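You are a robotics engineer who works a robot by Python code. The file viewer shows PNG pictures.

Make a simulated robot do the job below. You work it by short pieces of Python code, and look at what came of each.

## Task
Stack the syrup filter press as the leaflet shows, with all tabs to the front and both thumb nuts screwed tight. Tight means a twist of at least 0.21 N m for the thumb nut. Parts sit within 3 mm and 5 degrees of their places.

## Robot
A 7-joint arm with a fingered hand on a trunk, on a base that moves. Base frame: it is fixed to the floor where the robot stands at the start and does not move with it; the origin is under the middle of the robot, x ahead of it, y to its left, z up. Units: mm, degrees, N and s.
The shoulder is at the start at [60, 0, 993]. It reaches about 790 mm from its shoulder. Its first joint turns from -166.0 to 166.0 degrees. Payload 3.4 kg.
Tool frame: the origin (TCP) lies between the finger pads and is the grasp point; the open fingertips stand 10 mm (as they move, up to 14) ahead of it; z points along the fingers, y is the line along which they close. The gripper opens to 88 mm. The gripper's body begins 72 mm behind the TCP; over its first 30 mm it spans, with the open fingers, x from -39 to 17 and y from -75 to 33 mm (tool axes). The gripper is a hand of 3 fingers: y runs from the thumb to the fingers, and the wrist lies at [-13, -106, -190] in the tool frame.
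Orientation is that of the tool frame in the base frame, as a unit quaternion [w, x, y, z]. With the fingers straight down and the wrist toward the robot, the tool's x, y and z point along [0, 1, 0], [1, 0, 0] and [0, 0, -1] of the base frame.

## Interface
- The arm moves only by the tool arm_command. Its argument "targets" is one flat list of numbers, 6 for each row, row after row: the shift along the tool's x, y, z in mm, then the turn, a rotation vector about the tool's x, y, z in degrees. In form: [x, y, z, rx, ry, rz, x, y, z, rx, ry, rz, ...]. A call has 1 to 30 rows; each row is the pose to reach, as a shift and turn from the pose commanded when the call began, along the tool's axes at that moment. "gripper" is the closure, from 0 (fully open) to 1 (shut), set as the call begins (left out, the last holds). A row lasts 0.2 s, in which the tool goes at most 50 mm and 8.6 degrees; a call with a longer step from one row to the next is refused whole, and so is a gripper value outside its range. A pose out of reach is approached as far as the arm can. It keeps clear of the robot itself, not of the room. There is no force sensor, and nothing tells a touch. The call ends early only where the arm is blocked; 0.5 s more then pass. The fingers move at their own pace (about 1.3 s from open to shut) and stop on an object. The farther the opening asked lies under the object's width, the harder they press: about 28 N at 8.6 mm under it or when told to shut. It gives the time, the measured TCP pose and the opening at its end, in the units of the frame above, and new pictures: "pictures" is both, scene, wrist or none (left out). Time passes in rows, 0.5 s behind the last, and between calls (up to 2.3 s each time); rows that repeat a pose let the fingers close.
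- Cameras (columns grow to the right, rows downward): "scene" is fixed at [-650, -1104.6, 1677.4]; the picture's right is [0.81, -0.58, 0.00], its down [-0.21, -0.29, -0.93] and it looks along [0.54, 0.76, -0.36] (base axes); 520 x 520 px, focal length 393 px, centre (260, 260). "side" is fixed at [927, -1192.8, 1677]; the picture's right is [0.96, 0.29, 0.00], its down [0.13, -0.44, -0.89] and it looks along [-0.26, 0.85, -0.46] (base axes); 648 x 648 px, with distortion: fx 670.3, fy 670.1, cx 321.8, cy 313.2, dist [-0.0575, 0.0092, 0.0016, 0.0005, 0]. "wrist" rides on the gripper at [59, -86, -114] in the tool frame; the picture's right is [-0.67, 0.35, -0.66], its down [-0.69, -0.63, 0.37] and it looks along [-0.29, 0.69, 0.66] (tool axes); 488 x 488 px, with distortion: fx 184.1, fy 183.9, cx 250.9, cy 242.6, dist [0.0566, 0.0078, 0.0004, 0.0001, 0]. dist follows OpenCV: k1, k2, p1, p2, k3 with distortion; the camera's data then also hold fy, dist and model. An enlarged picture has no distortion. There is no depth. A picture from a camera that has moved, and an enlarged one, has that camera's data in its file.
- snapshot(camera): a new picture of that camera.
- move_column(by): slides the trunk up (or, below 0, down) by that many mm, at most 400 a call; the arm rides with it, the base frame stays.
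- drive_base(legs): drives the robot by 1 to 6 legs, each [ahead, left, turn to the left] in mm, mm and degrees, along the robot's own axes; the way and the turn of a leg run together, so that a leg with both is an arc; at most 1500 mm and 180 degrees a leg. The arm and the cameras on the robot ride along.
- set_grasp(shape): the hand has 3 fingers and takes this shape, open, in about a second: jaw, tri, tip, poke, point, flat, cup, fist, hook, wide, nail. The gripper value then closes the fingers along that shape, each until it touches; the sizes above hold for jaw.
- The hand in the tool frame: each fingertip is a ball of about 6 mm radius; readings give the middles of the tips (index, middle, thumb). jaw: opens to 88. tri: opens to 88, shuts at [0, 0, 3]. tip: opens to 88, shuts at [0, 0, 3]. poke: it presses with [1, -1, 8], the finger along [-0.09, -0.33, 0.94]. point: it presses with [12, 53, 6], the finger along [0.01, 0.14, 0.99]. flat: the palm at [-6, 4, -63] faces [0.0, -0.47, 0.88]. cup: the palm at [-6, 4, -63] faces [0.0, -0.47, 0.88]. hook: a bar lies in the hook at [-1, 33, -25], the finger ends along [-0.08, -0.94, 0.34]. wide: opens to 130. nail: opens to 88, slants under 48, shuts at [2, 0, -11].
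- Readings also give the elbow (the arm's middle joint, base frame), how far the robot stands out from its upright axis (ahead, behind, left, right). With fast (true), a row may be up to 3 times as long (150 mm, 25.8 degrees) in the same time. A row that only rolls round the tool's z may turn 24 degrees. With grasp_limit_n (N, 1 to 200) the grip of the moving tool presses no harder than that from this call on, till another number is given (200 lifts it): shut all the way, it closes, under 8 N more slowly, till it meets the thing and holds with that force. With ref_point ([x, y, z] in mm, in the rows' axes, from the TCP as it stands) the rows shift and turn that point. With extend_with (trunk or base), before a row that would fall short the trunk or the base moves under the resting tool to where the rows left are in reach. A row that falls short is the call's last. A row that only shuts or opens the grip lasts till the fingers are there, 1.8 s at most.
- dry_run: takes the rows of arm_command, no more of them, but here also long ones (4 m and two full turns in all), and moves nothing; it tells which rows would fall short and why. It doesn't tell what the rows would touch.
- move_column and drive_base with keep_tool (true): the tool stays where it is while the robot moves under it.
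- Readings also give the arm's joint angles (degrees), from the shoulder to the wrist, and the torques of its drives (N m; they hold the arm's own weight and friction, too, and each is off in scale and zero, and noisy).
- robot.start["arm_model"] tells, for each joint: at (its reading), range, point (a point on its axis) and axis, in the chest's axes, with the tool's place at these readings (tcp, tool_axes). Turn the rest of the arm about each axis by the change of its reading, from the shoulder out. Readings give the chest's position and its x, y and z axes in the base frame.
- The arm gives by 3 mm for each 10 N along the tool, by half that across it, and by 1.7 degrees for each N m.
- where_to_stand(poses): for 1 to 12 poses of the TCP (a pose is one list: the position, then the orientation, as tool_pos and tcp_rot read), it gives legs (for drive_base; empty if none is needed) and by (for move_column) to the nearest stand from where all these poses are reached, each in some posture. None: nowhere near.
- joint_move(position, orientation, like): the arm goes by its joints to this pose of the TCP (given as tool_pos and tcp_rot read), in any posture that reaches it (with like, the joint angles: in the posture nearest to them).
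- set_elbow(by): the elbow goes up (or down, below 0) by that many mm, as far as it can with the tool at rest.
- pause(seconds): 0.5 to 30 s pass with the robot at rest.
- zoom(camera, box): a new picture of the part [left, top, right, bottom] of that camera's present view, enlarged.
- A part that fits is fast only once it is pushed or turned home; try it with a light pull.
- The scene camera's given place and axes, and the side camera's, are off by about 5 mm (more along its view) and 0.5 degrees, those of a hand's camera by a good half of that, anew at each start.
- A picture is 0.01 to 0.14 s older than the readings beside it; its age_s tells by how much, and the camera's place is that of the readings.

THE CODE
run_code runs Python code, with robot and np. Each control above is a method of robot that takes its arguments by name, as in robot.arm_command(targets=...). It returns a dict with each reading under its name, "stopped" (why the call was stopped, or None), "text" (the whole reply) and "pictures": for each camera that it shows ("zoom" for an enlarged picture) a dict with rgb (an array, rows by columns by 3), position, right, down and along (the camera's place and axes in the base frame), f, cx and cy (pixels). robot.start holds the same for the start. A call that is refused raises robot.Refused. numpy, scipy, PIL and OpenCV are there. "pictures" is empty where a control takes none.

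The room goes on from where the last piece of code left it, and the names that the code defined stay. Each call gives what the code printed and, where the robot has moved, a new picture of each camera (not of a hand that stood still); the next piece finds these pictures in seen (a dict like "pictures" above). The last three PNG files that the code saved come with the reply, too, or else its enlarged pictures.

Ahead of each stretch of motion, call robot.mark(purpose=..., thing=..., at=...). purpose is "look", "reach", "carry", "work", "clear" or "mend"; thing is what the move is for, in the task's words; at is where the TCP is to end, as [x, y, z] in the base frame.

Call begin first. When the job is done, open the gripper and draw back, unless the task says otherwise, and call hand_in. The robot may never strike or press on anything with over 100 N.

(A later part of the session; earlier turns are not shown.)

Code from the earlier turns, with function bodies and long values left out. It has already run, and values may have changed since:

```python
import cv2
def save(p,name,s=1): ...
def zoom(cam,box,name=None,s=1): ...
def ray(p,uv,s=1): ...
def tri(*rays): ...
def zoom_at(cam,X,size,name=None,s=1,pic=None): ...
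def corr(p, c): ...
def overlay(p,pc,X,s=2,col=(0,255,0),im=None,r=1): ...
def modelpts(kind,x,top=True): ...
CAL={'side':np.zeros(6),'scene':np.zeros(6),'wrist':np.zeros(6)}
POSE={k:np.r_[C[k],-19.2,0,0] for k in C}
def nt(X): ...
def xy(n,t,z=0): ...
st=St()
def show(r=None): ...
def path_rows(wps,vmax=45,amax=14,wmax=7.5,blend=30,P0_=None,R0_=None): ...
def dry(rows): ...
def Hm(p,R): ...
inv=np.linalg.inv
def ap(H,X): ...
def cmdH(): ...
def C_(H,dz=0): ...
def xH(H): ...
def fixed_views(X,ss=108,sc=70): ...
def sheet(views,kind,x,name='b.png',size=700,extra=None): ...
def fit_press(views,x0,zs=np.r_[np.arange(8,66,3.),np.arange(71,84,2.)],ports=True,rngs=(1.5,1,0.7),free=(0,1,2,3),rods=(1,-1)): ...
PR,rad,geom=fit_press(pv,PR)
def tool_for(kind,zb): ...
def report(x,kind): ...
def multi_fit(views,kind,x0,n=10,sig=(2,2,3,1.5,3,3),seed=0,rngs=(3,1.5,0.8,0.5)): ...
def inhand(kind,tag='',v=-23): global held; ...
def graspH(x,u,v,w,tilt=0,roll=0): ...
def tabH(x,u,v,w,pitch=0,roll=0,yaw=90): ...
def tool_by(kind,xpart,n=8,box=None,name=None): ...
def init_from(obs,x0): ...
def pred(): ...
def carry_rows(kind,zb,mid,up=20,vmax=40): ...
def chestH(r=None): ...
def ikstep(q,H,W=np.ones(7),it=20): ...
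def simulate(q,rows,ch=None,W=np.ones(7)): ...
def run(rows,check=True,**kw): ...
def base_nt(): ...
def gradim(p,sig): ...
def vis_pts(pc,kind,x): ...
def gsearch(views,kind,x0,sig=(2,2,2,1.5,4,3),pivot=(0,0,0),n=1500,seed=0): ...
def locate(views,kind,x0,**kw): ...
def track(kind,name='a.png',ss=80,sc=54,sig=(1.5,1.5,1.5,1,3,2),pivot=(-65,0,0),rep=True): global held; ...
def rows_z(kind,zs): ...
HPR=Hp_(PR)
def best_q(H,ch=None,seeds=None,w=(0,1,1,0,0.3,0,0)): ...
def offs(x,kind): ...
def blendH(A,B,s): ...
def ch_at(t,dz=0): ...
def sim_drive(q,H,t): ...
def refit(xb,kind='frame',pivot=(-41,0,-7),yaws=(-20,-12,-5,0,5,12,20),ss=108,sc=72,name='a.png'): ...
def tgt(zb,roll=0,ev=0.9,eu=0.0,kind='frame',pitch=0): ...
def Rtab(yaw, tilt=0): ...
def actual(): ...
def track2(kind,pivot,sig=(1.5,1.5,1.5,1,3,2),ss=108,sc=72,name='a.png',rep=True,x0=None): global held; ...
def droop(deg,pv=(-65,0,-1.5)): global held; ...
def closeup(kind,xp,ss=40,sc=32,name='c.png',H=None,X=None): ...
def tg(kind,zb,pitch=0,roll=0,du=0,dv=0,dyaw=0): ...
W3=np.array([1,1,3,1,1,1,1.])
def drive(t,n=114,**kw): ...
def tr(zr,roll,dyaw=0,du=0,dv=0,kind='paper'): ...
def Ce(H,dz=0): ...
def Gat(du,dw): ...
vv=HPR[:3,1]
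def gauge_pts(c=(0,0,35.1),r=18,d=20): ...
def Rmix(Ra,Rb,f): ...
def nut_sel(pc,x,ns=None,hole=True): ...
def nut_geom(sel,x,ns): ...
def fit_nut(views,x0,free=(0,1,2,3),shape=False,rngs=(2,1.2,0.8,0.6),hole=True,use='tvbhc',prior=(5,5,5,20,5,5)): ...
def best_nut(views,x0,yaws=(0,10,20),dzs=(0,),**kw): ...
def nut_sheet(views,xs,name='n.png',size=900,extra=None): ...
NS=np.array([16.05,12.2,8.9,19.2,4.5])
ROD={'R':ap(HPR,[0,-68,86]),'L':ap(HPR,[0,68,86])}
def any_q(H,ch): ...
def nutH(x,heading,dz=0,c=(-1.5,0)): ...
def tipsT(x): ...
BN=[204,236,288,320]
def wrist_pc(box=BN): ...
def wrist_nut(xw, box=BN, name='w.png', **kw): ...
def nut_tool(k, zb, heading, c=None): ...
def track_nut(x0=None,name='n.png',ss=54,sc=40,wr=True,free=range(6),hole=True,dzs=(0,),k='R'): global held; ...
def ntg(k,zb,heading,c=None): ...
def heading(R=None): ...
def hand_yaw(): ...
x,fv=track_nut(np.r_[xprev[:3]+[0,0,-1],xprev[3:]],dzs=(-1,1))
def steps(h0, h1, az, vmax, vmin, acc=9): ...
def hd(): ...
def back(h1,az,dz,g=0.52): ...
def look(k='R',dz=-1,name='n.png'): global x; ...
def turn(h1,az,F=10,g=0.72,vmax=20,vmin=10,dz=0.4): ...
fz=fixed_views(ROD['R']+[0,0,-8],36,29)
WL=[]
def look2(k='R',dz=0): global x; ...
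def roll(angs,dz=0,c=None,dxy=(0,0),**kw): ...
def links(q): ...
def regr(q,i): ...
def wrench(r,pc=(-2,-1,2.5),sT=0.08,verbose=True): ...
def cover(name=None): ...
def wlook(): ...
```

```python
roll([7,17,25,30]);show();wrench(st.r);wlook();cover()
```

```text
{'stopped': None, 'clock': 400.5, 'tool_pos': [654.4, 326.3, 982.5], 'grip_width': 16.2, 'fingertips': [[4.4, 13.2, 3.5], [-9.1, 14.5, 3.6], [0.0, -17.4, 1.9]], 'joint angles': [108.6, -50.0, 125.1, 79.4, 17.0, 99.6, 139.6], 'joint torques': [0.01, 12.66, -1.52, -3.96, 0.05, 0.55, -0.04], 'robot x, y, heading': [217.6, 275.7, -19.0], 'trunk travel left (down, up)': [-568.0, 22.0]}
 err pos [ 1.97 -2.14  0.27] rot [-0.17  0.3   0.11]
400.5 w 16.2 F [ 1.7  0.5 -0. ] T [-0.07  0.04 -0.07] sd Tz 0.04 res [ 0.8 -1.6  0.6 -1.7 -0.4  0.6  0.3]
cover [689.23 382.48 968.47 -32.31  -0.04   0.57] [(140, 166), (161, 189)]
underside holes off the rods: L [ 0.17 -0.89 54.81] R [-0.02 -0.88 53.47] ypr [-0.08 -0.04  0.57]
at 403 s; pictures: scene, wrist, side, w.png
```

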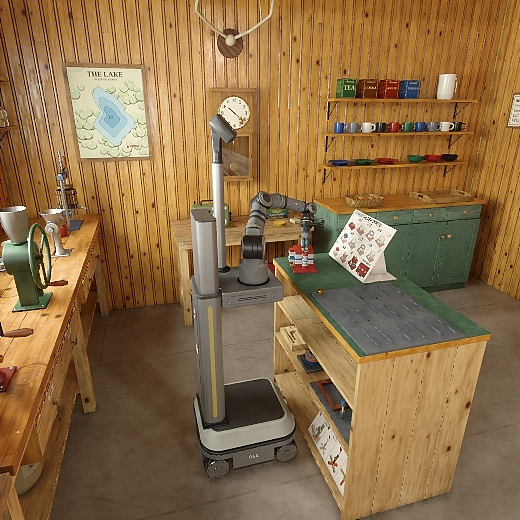

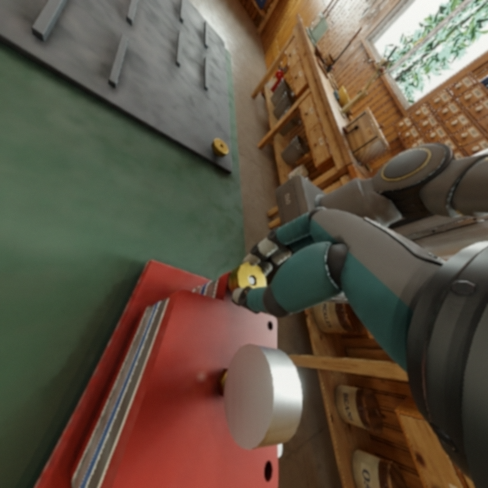

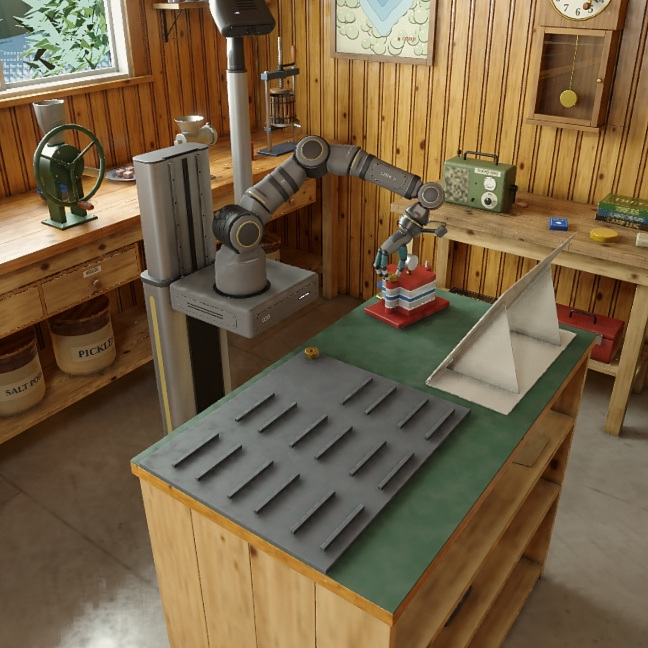

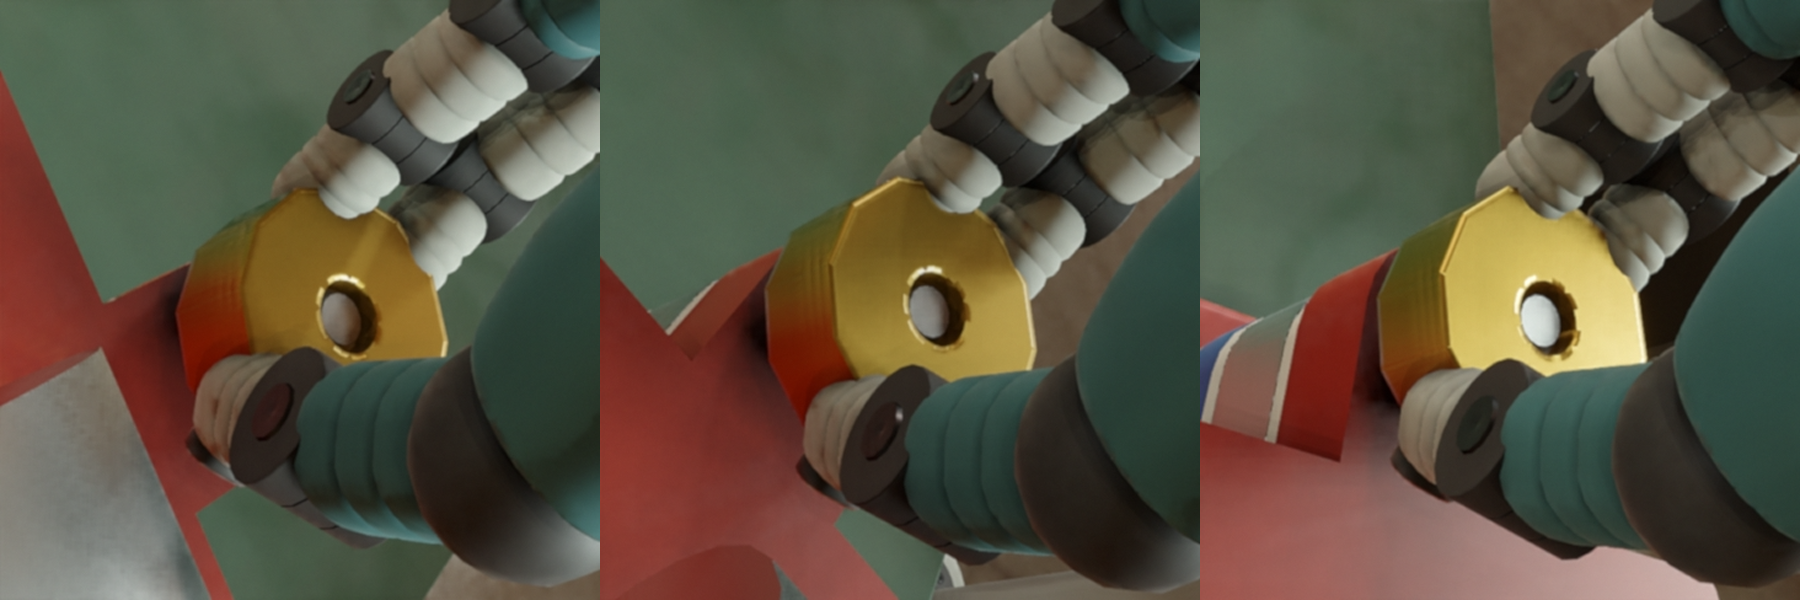

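```python
st.dp=np.array([-0.7,3.2,-1.0])
def nutH(x,heading,dz=0,c=(-1.0,-0.8)):
    R=Rtab(heading);return Hm(np.array(x[:3])+[0,0,-3.5+dz]-R@[c[0],c[1],0],R)
Hn=nutH(POSE['n1'],-105)
p0=st.cp.copy();R0=st.cR.copy()
pe=p0+[0,0,22]
rowsA=[(p0,R0),(p0+[0,0,5],R0),(p0+[0,0,15],R0),(pe,R0)]
wps=[(pe-vv*50+[0,0,4],R0),(xy(485,300,965),Rmix(R0,Hn[:3,:3],0.7)),C_(Hn,35),C_(Hn,4)]
rowsB=path_rows(wps,vmax=42,amax=11,blend=35,P0_=pe)
dry(rowsA+rowsB);print(len(rowsB))
print(simulate(st.r['joint angles'],rowsA+rowsB,W=W3)[::2].round(0))
for p,R in rowsB[:6]: print(ap(inv(HPR),ap(Hm(p-st.dp,R),[[5,27,3],[-9,27,3],[0,-27,3]])).ravel().round(0))
```

```text
every row is in reach
fingertips at the last pose, as now bent (base frame): [[520.0, 55.0, 888.0], [506.0, 62.0, 889.0], [532.0, 85.0, 889.0]]
11
[[108. -49. 125.  80.  17.  99. 140.   0.]
 [108. -48. 125.  79.  16. 101. 140.   0.]
 [107. -46. 124.  82.  14. 100. 139.   0.]
 [105. -38. 122.  94.   8.  93. 136.   0.]
 [106. -30. 119. 109.  -2.  79. 129.   0.]
 [112. -26. 117. 120. -11.  65. 121.   0.]
 [119. -29. 117. 129. -14.  48. 115.   0.]
 [123. -35. 121. 129.  -9.  42. 112.   0.]]
[  -5. -107.  104.  -18. -102.  104.   10.  -54.  105.]
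[  -5. -128.  106.  -18. -123.  106.   10.  -76.  107.]
[  -2. -161.  104.  -15. -156.  104.   12. -108.  104.]
[   6. -201.   94.   -7. -197.   94.   17. -148.   94.]
[  14. -241.   84.    1. -238.   84.   22. -187.   85.]
[  22. -281.   74.    9. -279.   74.   28. -227.   75.]
at 406 s; pictures: scene, wrist, side
```

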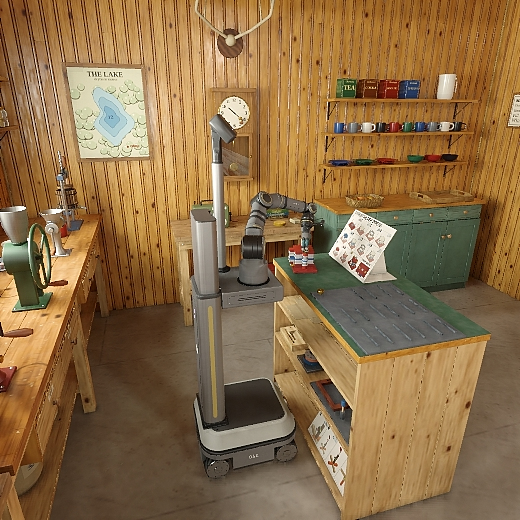

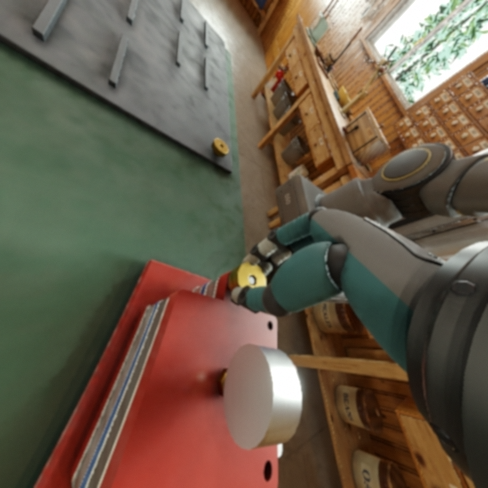

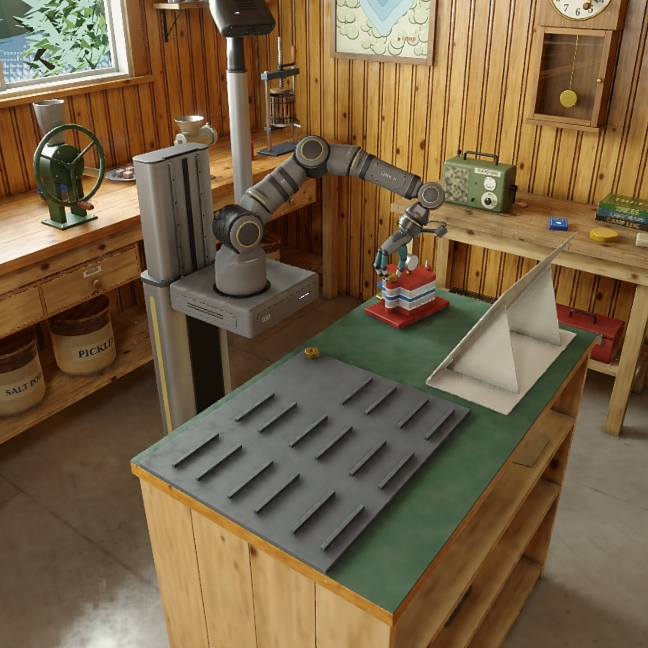

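```python
robot.mark(purpose='clear',thing='thumb nut 1',at=[float(v) for v in pe])
run(rowsA,gripper=0.5);wrench(st.r)
robot.mark(purpose='reach',thing='thumb nut 2',at=[float(v) for v in C_(Hn)[0]])
run(path_rows(wps,vmax=42,amax=11,blend=35));show();wrench(st.r)
print('nut top in tool',tipsT(POSE['n1']))
xw,q,pcw=wrist_nut(POSE['n1'],yaws=(0,),free=(0,1,2,3));print('wrist',xw-POSE['n1'],q,tipsT(xw))
fv=fixed_views(POSE['n1'][:3]+[0,0,8],48,32)
nut_sheet(fv,[POSE['n1']],extra=ap(actual(),st.r['fingertips']))
fR=fixed_views(ROD['R']+[0,0,-8],36,29);xR,_,q=best_nut(fR,x,yaws=(-10,0,10));print('right nut',xR,q,xR[2]-NS[3]-HPR[2,3],xR[3]%30);nut_sheet(fR,[xR],'z.png');cover()
```

```text
410.4 w 44.5 F [ 0.3 -0.1  0.3] T [-0.07 -0.01 -0.06] sd Tz 0.04 res [ 1.6 -2.7  0.5 -2.2 -0.1  1.   0. ]
{'stopped': None, 'clock': 414.6, 'tool_pos': [522.2, 68.5, 893.3], 'grip_width': 44.5, 'fingertips': [[5.7, 28.1, 3.0], [-9.9, 28.5, 3.3], [0.2, -29.8, 2.9]], 'joint angles': [122.3, -37.1, 119.7, 128.0, -6.2, 43.0, 110.3], 'joint torques': [0.45, 8.04, -1.72, -3.56, -0.33, 0.33, -0.05], 'robot x, y, heading': [217.6, 275.8, -19.0], 'trunk travel left (down, up)': [-568.0, 22.0]}
 err pos [-0.92 -1.31  2.93] rot [-0.26  0.32 -0.32]
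414.6 w 44.5 F [1.1 0.9 3.8] T [-0.14 -0.02  0.01] sd Tz 0.05 res [ 0.2 -3.6  1.  -1.5 -0.7  1.1  0.8]
nut top in tool [-0.98 -2.42  3.42]
wrist [ 0.55  0.86 -0.58 -1.62  0.    0.  ] [(2, 71)] [-1.02 -3.45  3.99]
right nut [652.94 324.97 986.87 107.33   0.     0.  ] [(57, 82), (51, 78)] 69.27306858217707 17.329627078996197
cover [687.8  382.12 968.6  -31.73  -0.09   0.83] [(143, 169), (148, 173)]
underside holes off the rods: L [-1.52 -1.89 55.25] R [-0.34 -1.87 53.28] ypr [ 0.5  -0.09  0.83]
at 423 s; pictures: scene, wrist, side, w.png, n.png, z.png
```

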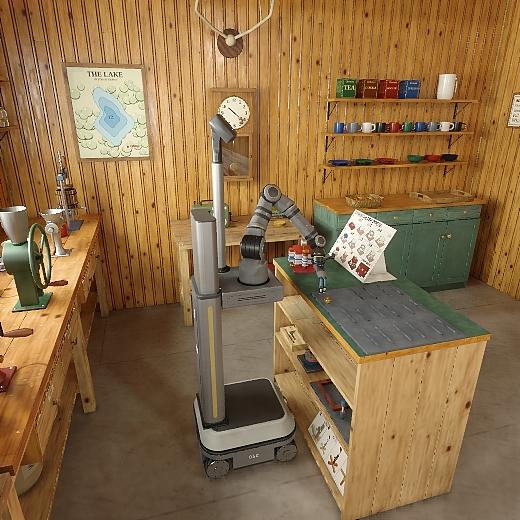

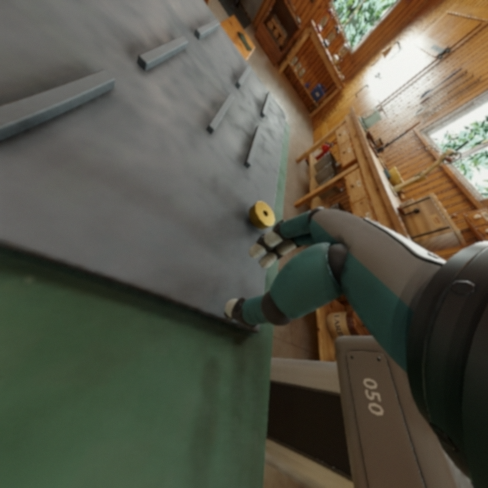

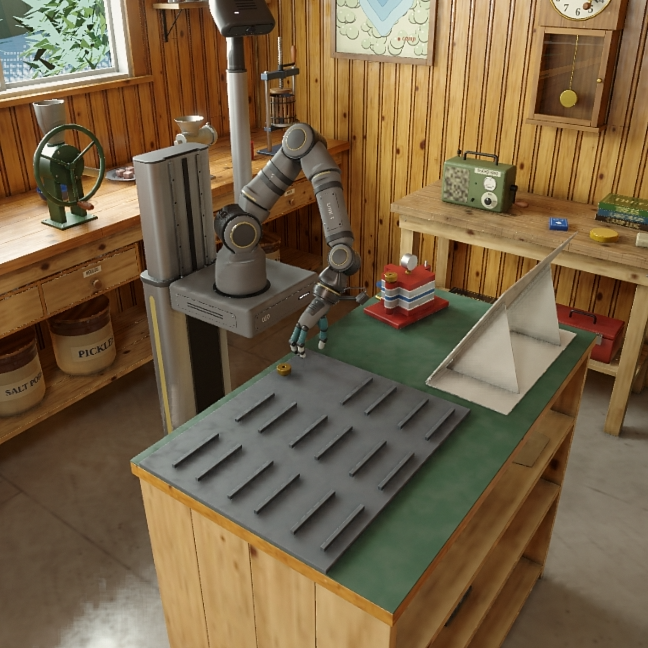

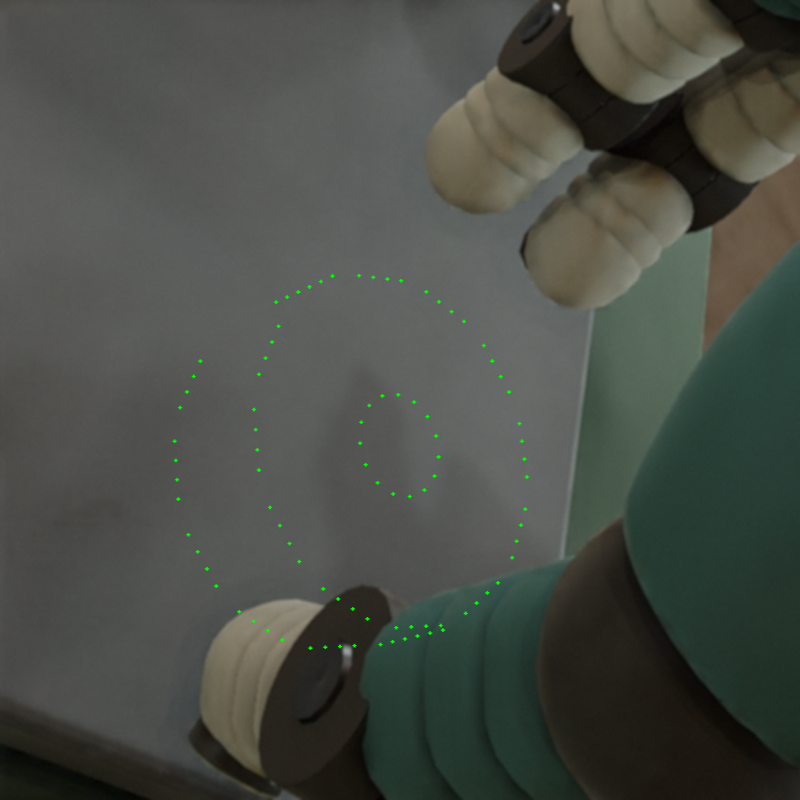

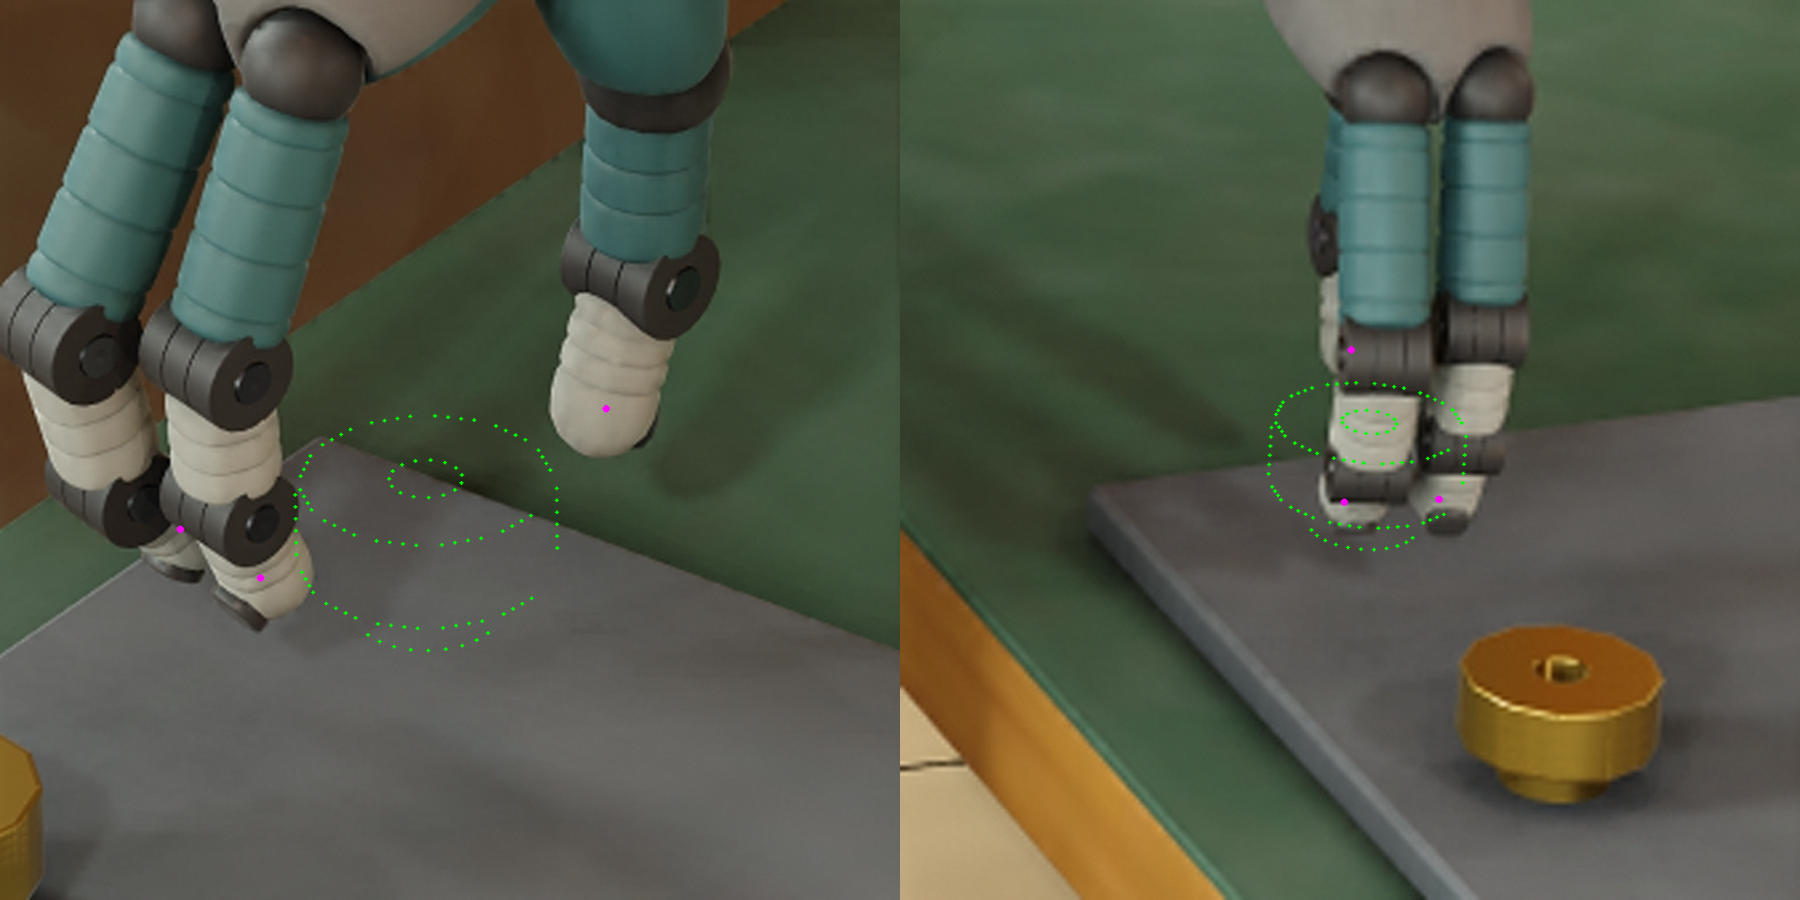

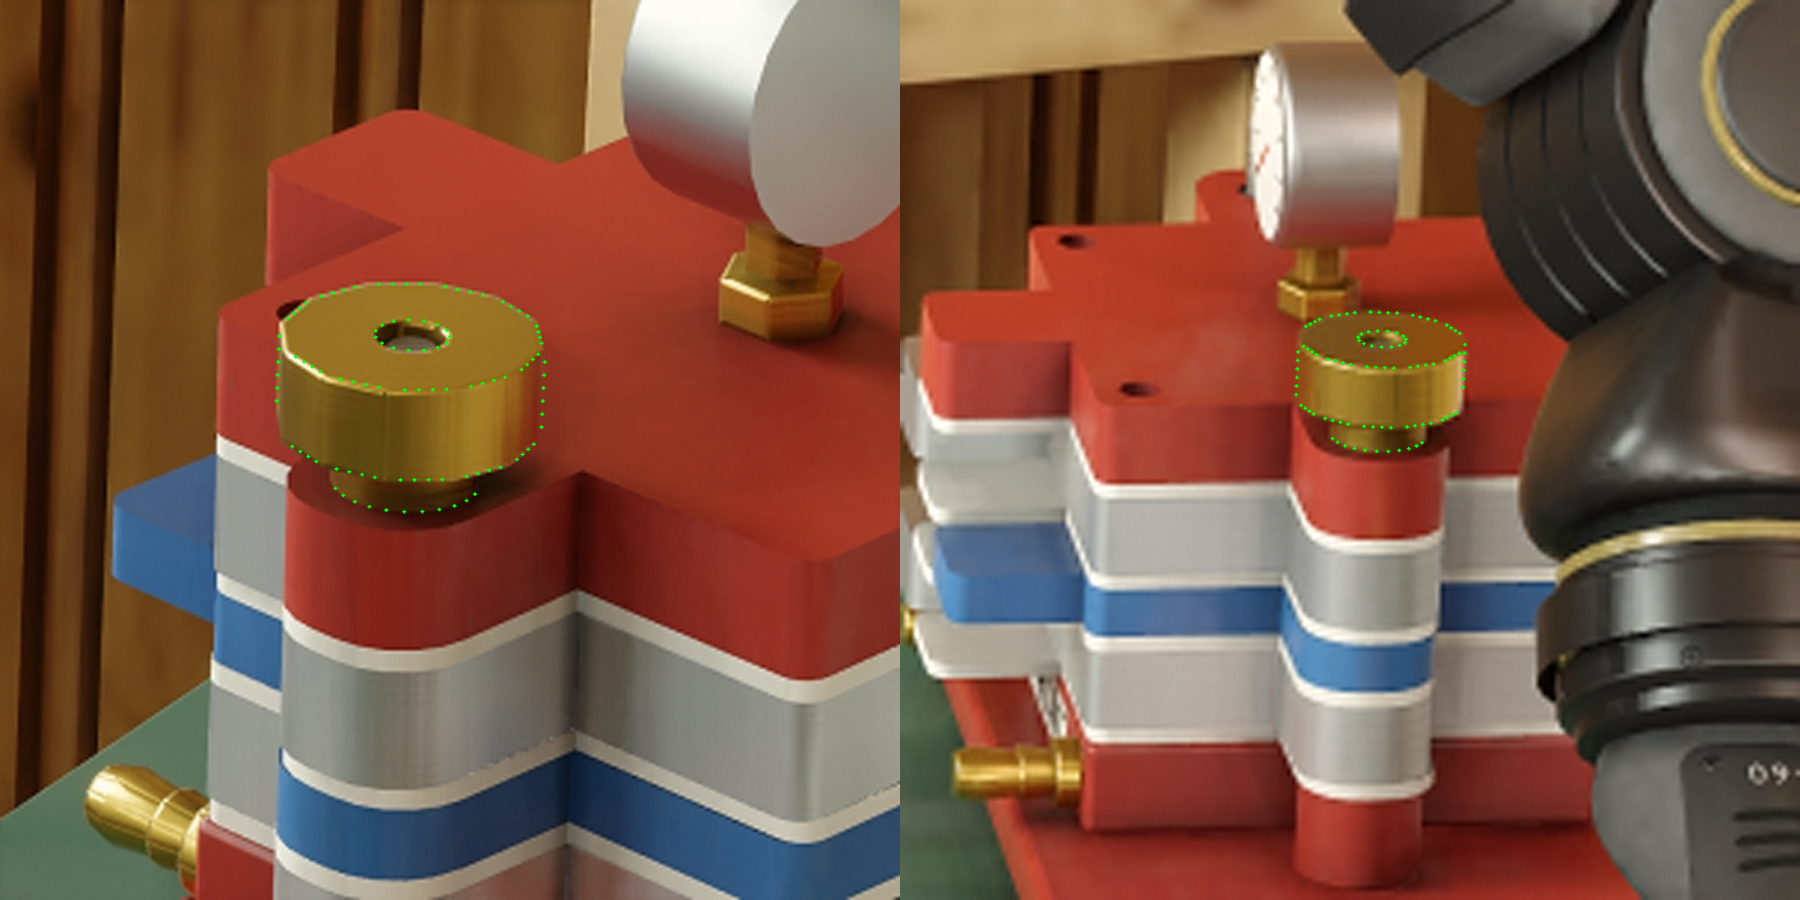

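```python
for p,R in path_rows(wps,vmax=42,amax=11,blend=35,P0_=pe,R0_=R0)[-6:]: print(nt(p-st.dp))
print(nt(POSE['n1'][:3]))
sv=[corr(seen['side'],CAL['side']),corr(seen['scene'],CAL['scene'])]
X,e=tri(ray(sv[0],(283,366)),ray(sv[1],(327,299)));print(X,e)
o,d=ray(sv[0],(283,366));X=o+d*(890.8-o[2])/d[2];print(X)
fn=fixed_views(X,48,32)
best=None
for dx in(-4,0,4):
    for dy in(-4,0,4):
        r_=best_nut(fn,[X[0]+dx,X[1]+dy,890.8,0,0,0],yaws=(0,15),rngs=(4,2,1.2,0.8,0.6))
        if best is None or sum(a for a,b in r_[2])>sum(a for a,b in best[2]): best=r_
print(best,nt(best[0][:3]));nut_sheet(fn,[best[0]])
xc=cover('a.png')
```

```text
[489.17 337.86 975.91]
[485.58 298.84 963.12]
[478.8  263.98 942.19]
[473.12 240.19 922.12]
[472.2  236.33 902.31]
[472.2  236.33 891.37]
[471.44 237.36 890.87]
[482.86 -14.59 891.12] [0.42, 0.42]
[482.49 -13.36 890.8 ]
(array([485.89, -15.96, 890.74,  -2.36,   0.  ,   0.  ]), array([16.05, 12.2 ,  8.9 , 19.2 ,  4.5 ]), [(67, 80), (69, 82)]) [463.76 145.86 890.74]
cover [687.37 381.17 969.   -31.7   -0.11   1.13] [(148, 173), (122, 171)]
underside holes off the rods: L [-1.41 -2.85 56.  ] R [-0.15 -2.82 53.33] ypr [ 0.53 -0.11  1.13]
at 430 s; pictures: n.png, a.png
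```

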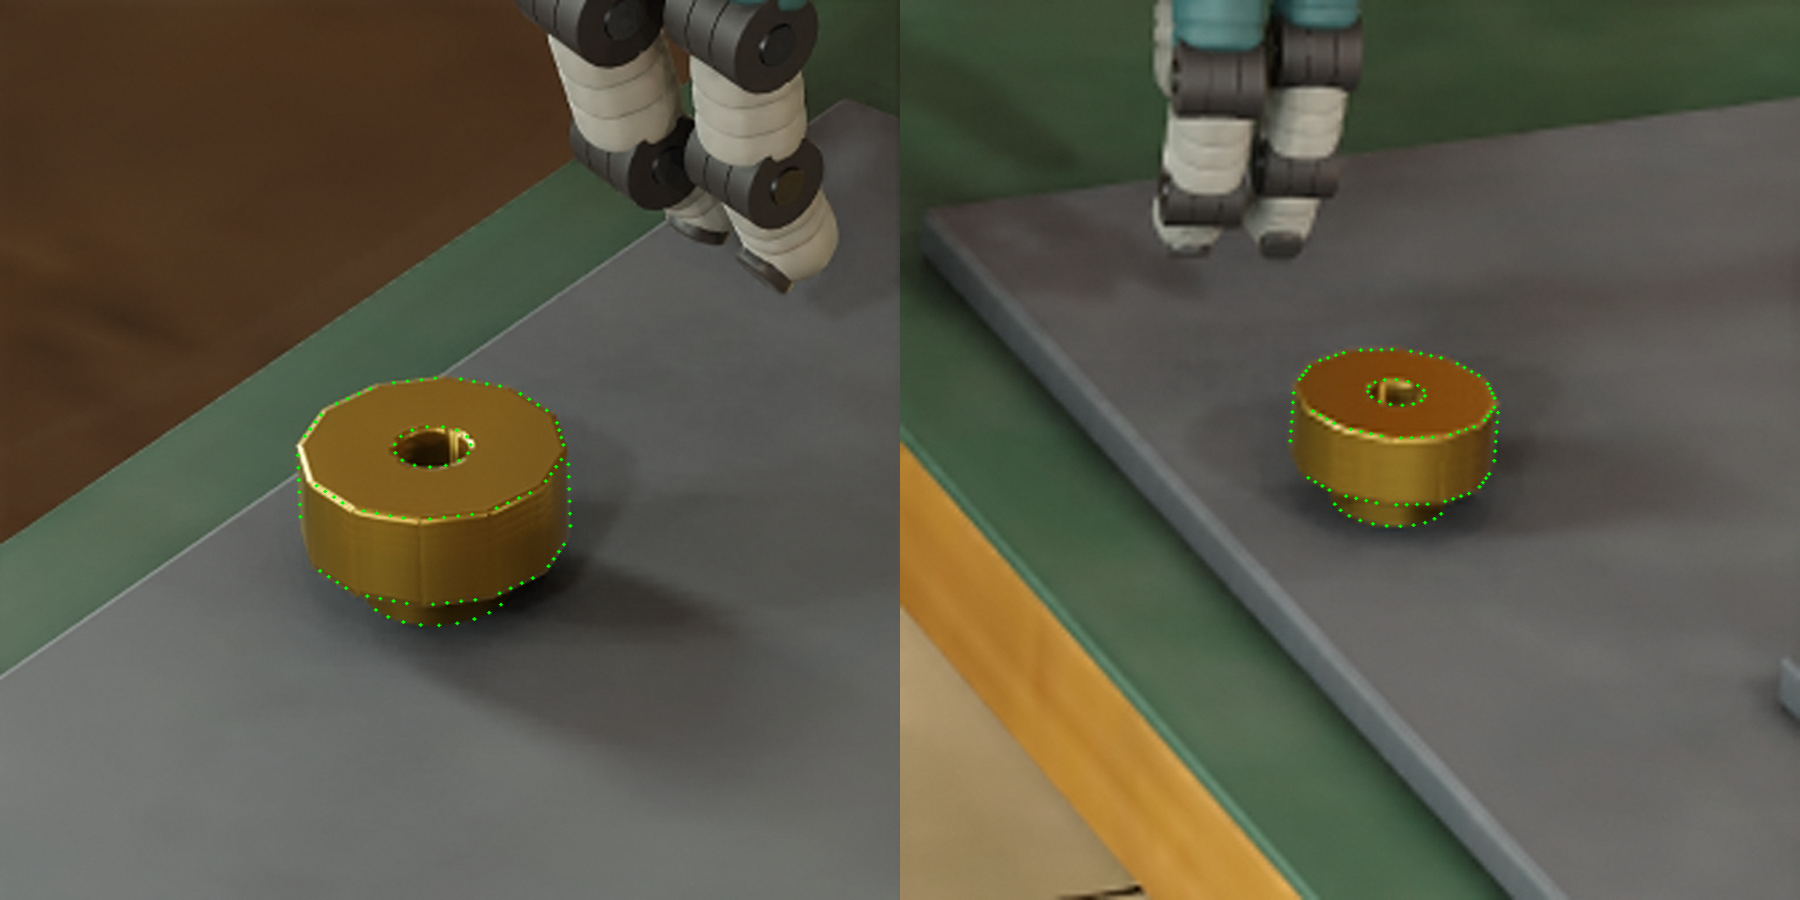

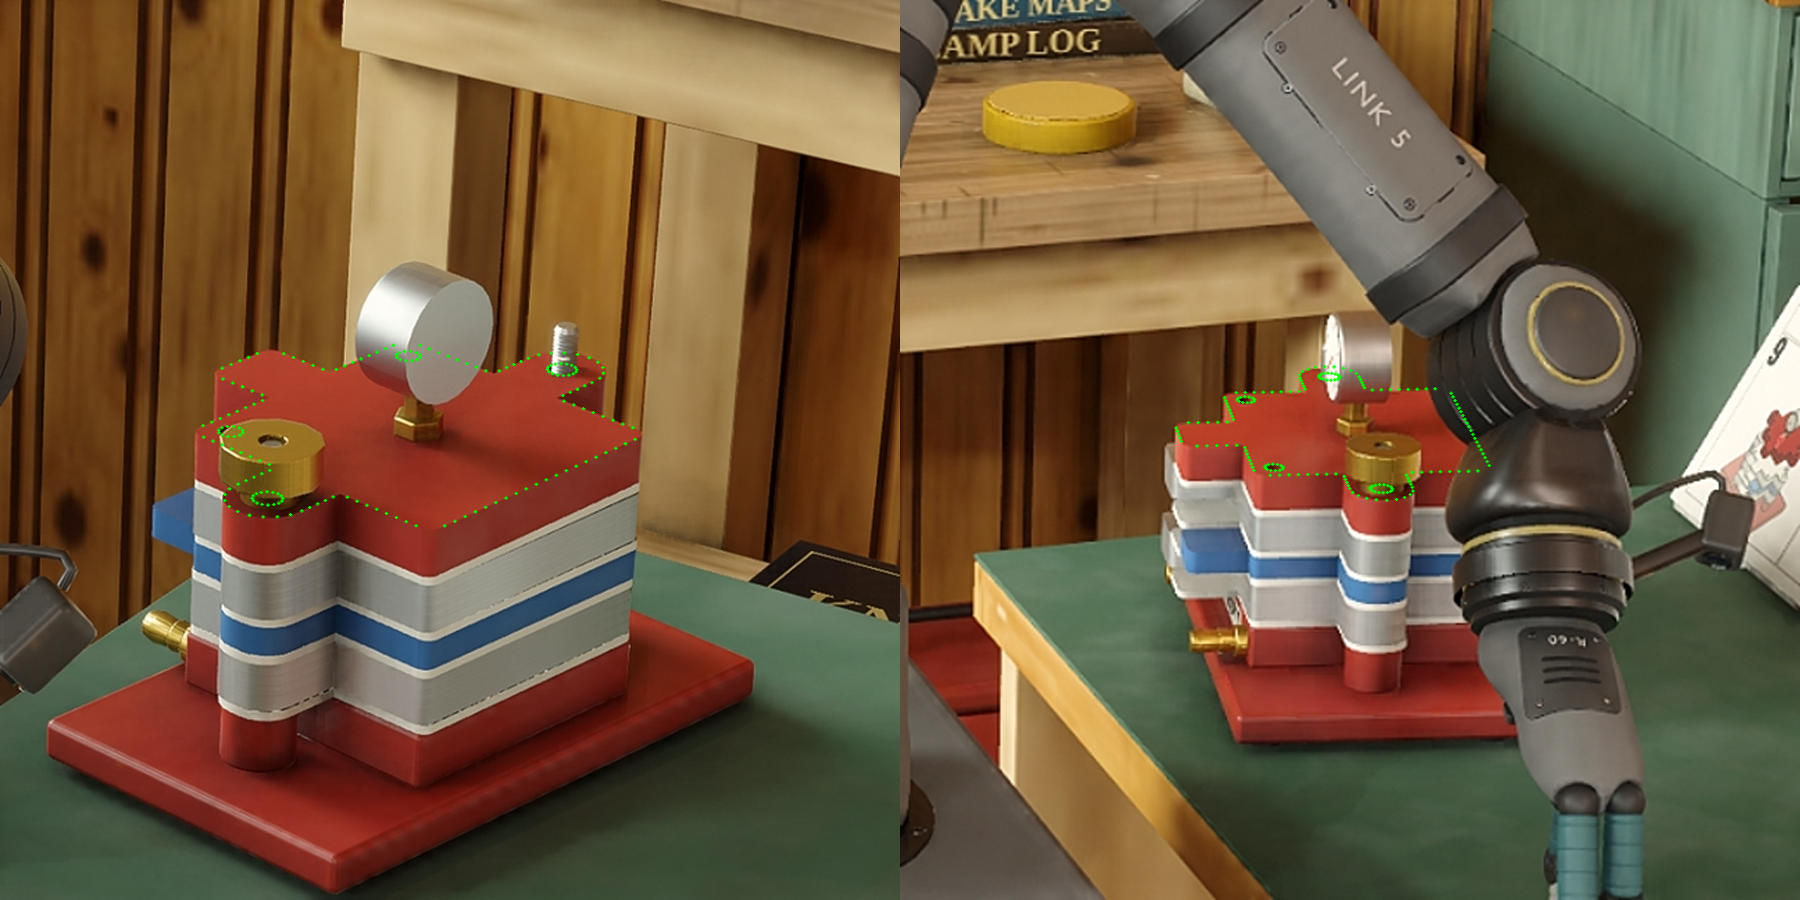

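```python
POSE['n1']=best[0].copy()
def rodfit(k,views,x0=None,z0=73):
    s=1 if k=='L' else -1
    xr_,rad,geom=fit_press(views,PR if x0 is None else x0,zs=np.arange(z0,84,1.),ports=False,free=(0,1),rods=(s,),rngs=(3,2,1.2,0.8));return xr_
fR2=fixed_views(ROD['R']+[0,0,-8],36,29)
a=zoom_at('side',ap(HPR,[0,0,10]),108)
old=[fz[0]['rgb'],fR[0]['rgb'],fR2[0]['rgb']]
save(np.hstack([cv2.resize(o,(600,600),interpolation=cv2.INTER_CUBIC) for o in old]),'z.png')
old=[fz[1]['rgb'],fR[1]['rgb'],fR2[1]['rgb']]
save(np.hstack([cv2.resize(o,(600,600),interpolation=cv2.INTER_CUBIC) for o in old]),'y.png')
pc=corr(a,CAL['side']);s=900/pc['rgb'].shape[0]
im=overlay(pc,pc,modelpts('frame',xH(HPR)),s);overlay(pc,pc,np.array([ap(HPR,[0,68,z]) for z in range(72,87,2)]),s,(255,0,255),im);save(im,'a.png')
xR,_,q=best_nut(fR2,xR,yaws=(-10,0,10));print('right nut',xR,q,ap(inv(HPR),xR[:3]))
```

```text
right nut [652.21 324.05 987.   107.39   0.     0.  ] [(57, 82), (53, 78)] [ -0.1  -70.21  88.61]
at 433 s; pictures: z.png, y.png, a.png
```

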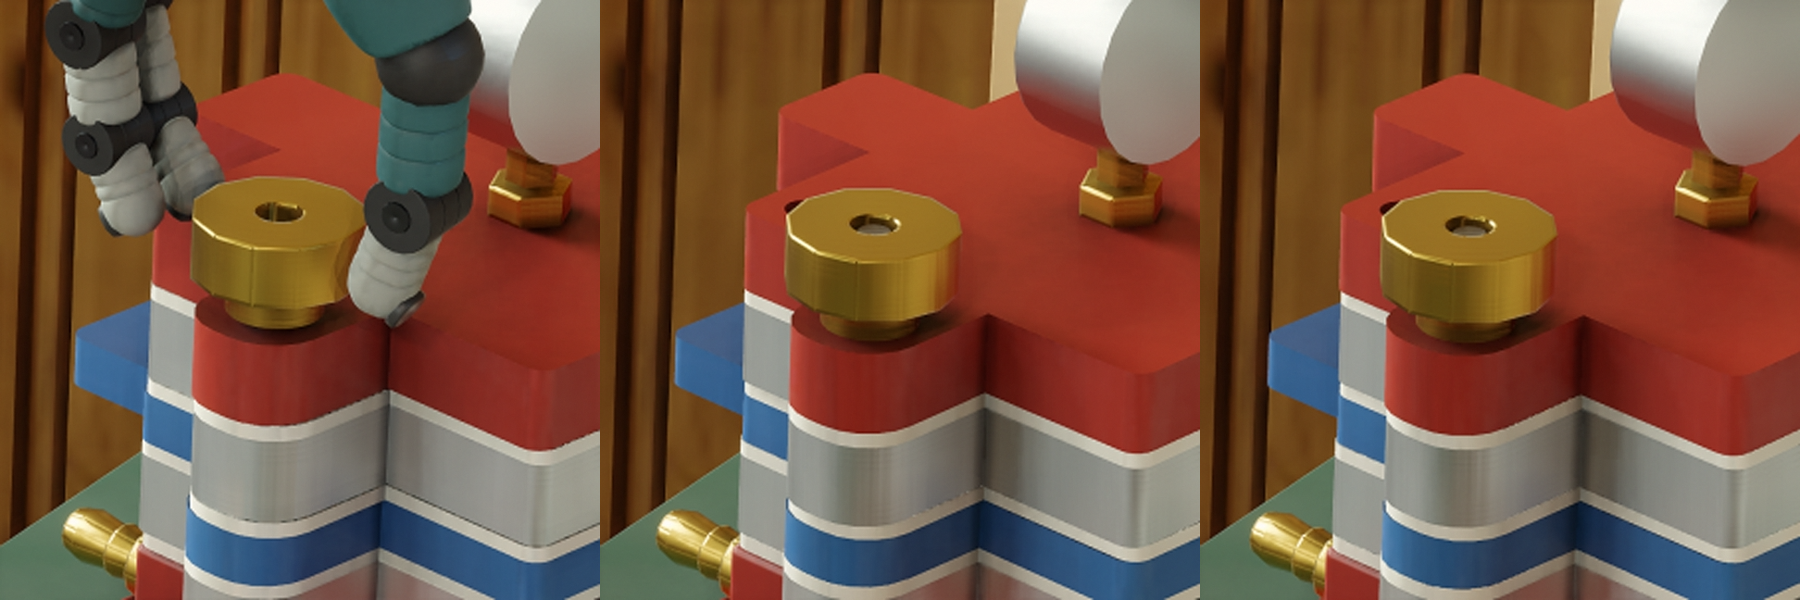

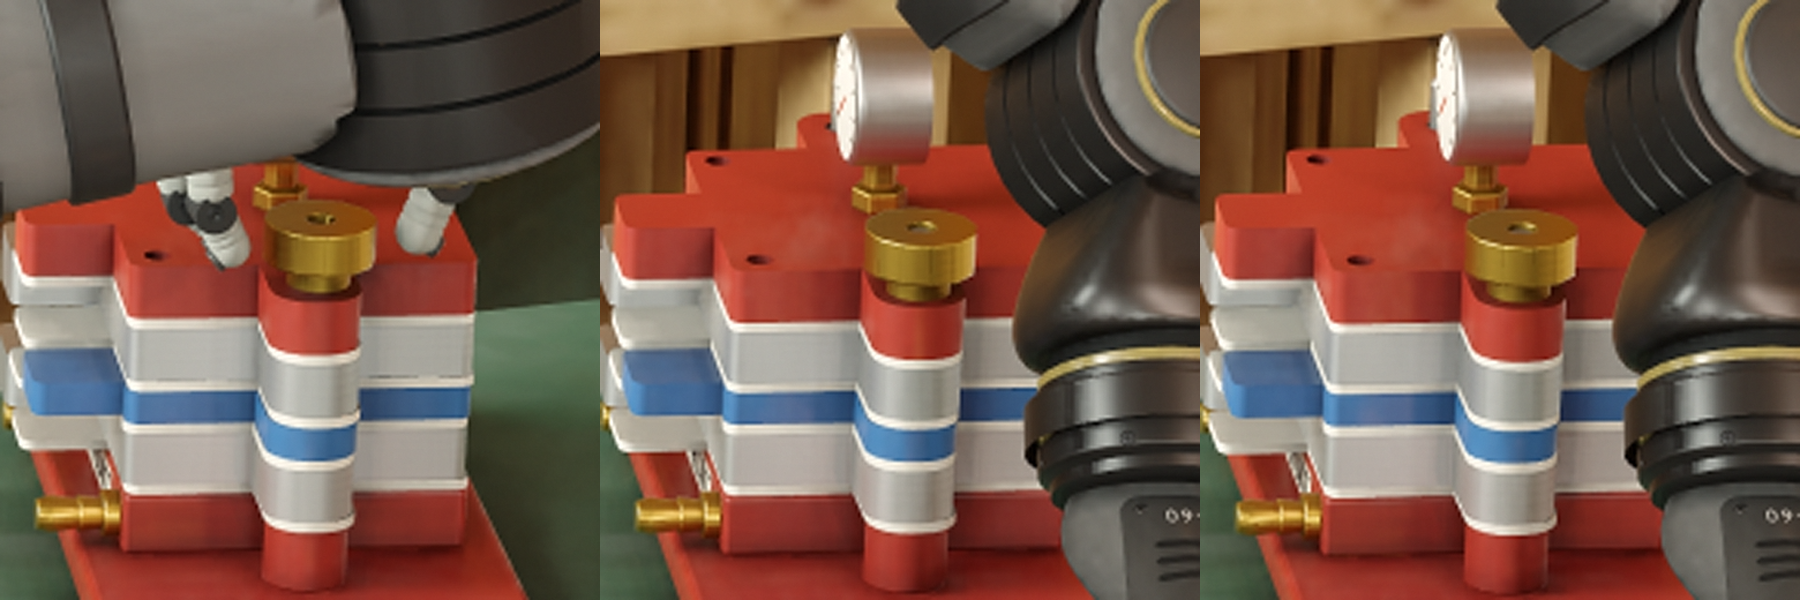

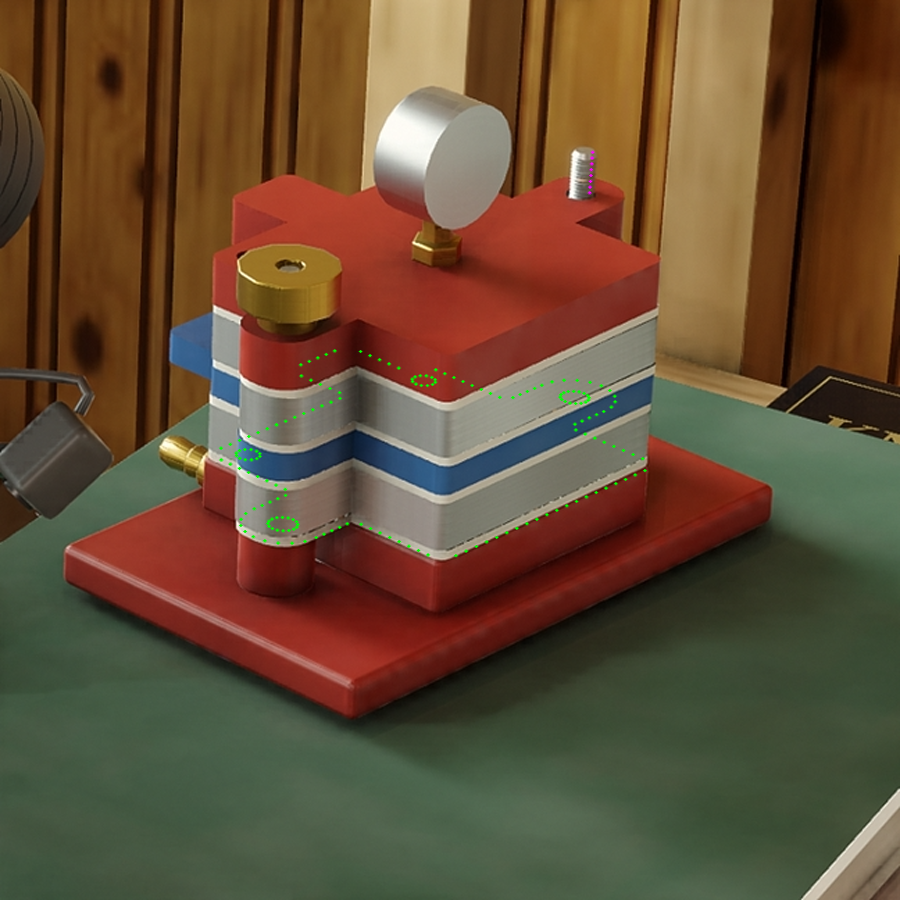

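```python
fR2=fixed_views(ROD['R']+[0,0,-8],36,29);xR,_,q=best_nut(fR2,xR,yaws=(0,),rngs=(3,1.5,0.8,0.6));print('right nut',xR,q)
sh=np.r_[xR[:2]-[653.5,325.8],0]-vv*0.4
pg=p0+sh;print(sh)
robot.mark(purpose='mend',thing='thumb nut 1',at=[float(v) for v in pg])
pc_=st.cp.copy()
wps=[(pc_+[0,0,35],st.cR),(pg-vv*110+[0,0,30],R0),(pg+[0,0,28],R0),(pg,R0)]
rows=path_rows(wps,vmax=40,amax=10,blend=25)
for p,R in rows[-6:]: print(ap(inv(HPR),p-st.dp))
run(rows);show();wrench(st.r);wlook()
```

```text
right nut [652.17 323.89 986.99 105.63   0.     0.  ] [(54, 78), (51, 78)]
[-1.54 -2.25  0.  ]
[   0.34 -172.77  113.41]
[  -0.06 -136.05  114.01]
[ -0.06 -99.   113.33]
[ -0.06 -74.83 109.29]
[ -0.06 -71.43  94.09]
[ -0.06 -71.43  84.83]
{'stopped': None, 'clock': 440.3, 'tool_pos': [650.3, 326.1, 983.6], 'grip_width': 44.5, 'fingertips': [[5.7, 28.1, 3.0], [-9.9, 28.5, 3.3], [0.2, -29.8, 2.9]], 'joint angles': [108.2, -49.6, 124.8, 80.1, 16.9, 99.4, 139.4], 'joint torques': [0.35, 12.85, -2.28, -3.83, -0.4, 0.4, -0.07], 'robot x, y, heading': [217.6, 275.8, -19.0], 'trunk travel left (down, up)': [-568.0, 22.0]}
 err pos [-0.59 -0.1   1.37] rot [-0.17  0.3   0.01]
440.3 w 44.5 F [ 0.  -0.2  1.1] T [-0.11  0.04  0.04] sd Tz 0.04 res [ 2.  -1.8  1.3 -2.8 -0.5  1.   0.4]
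at 441 s; pictures: scene, wrist, side, w.png
```

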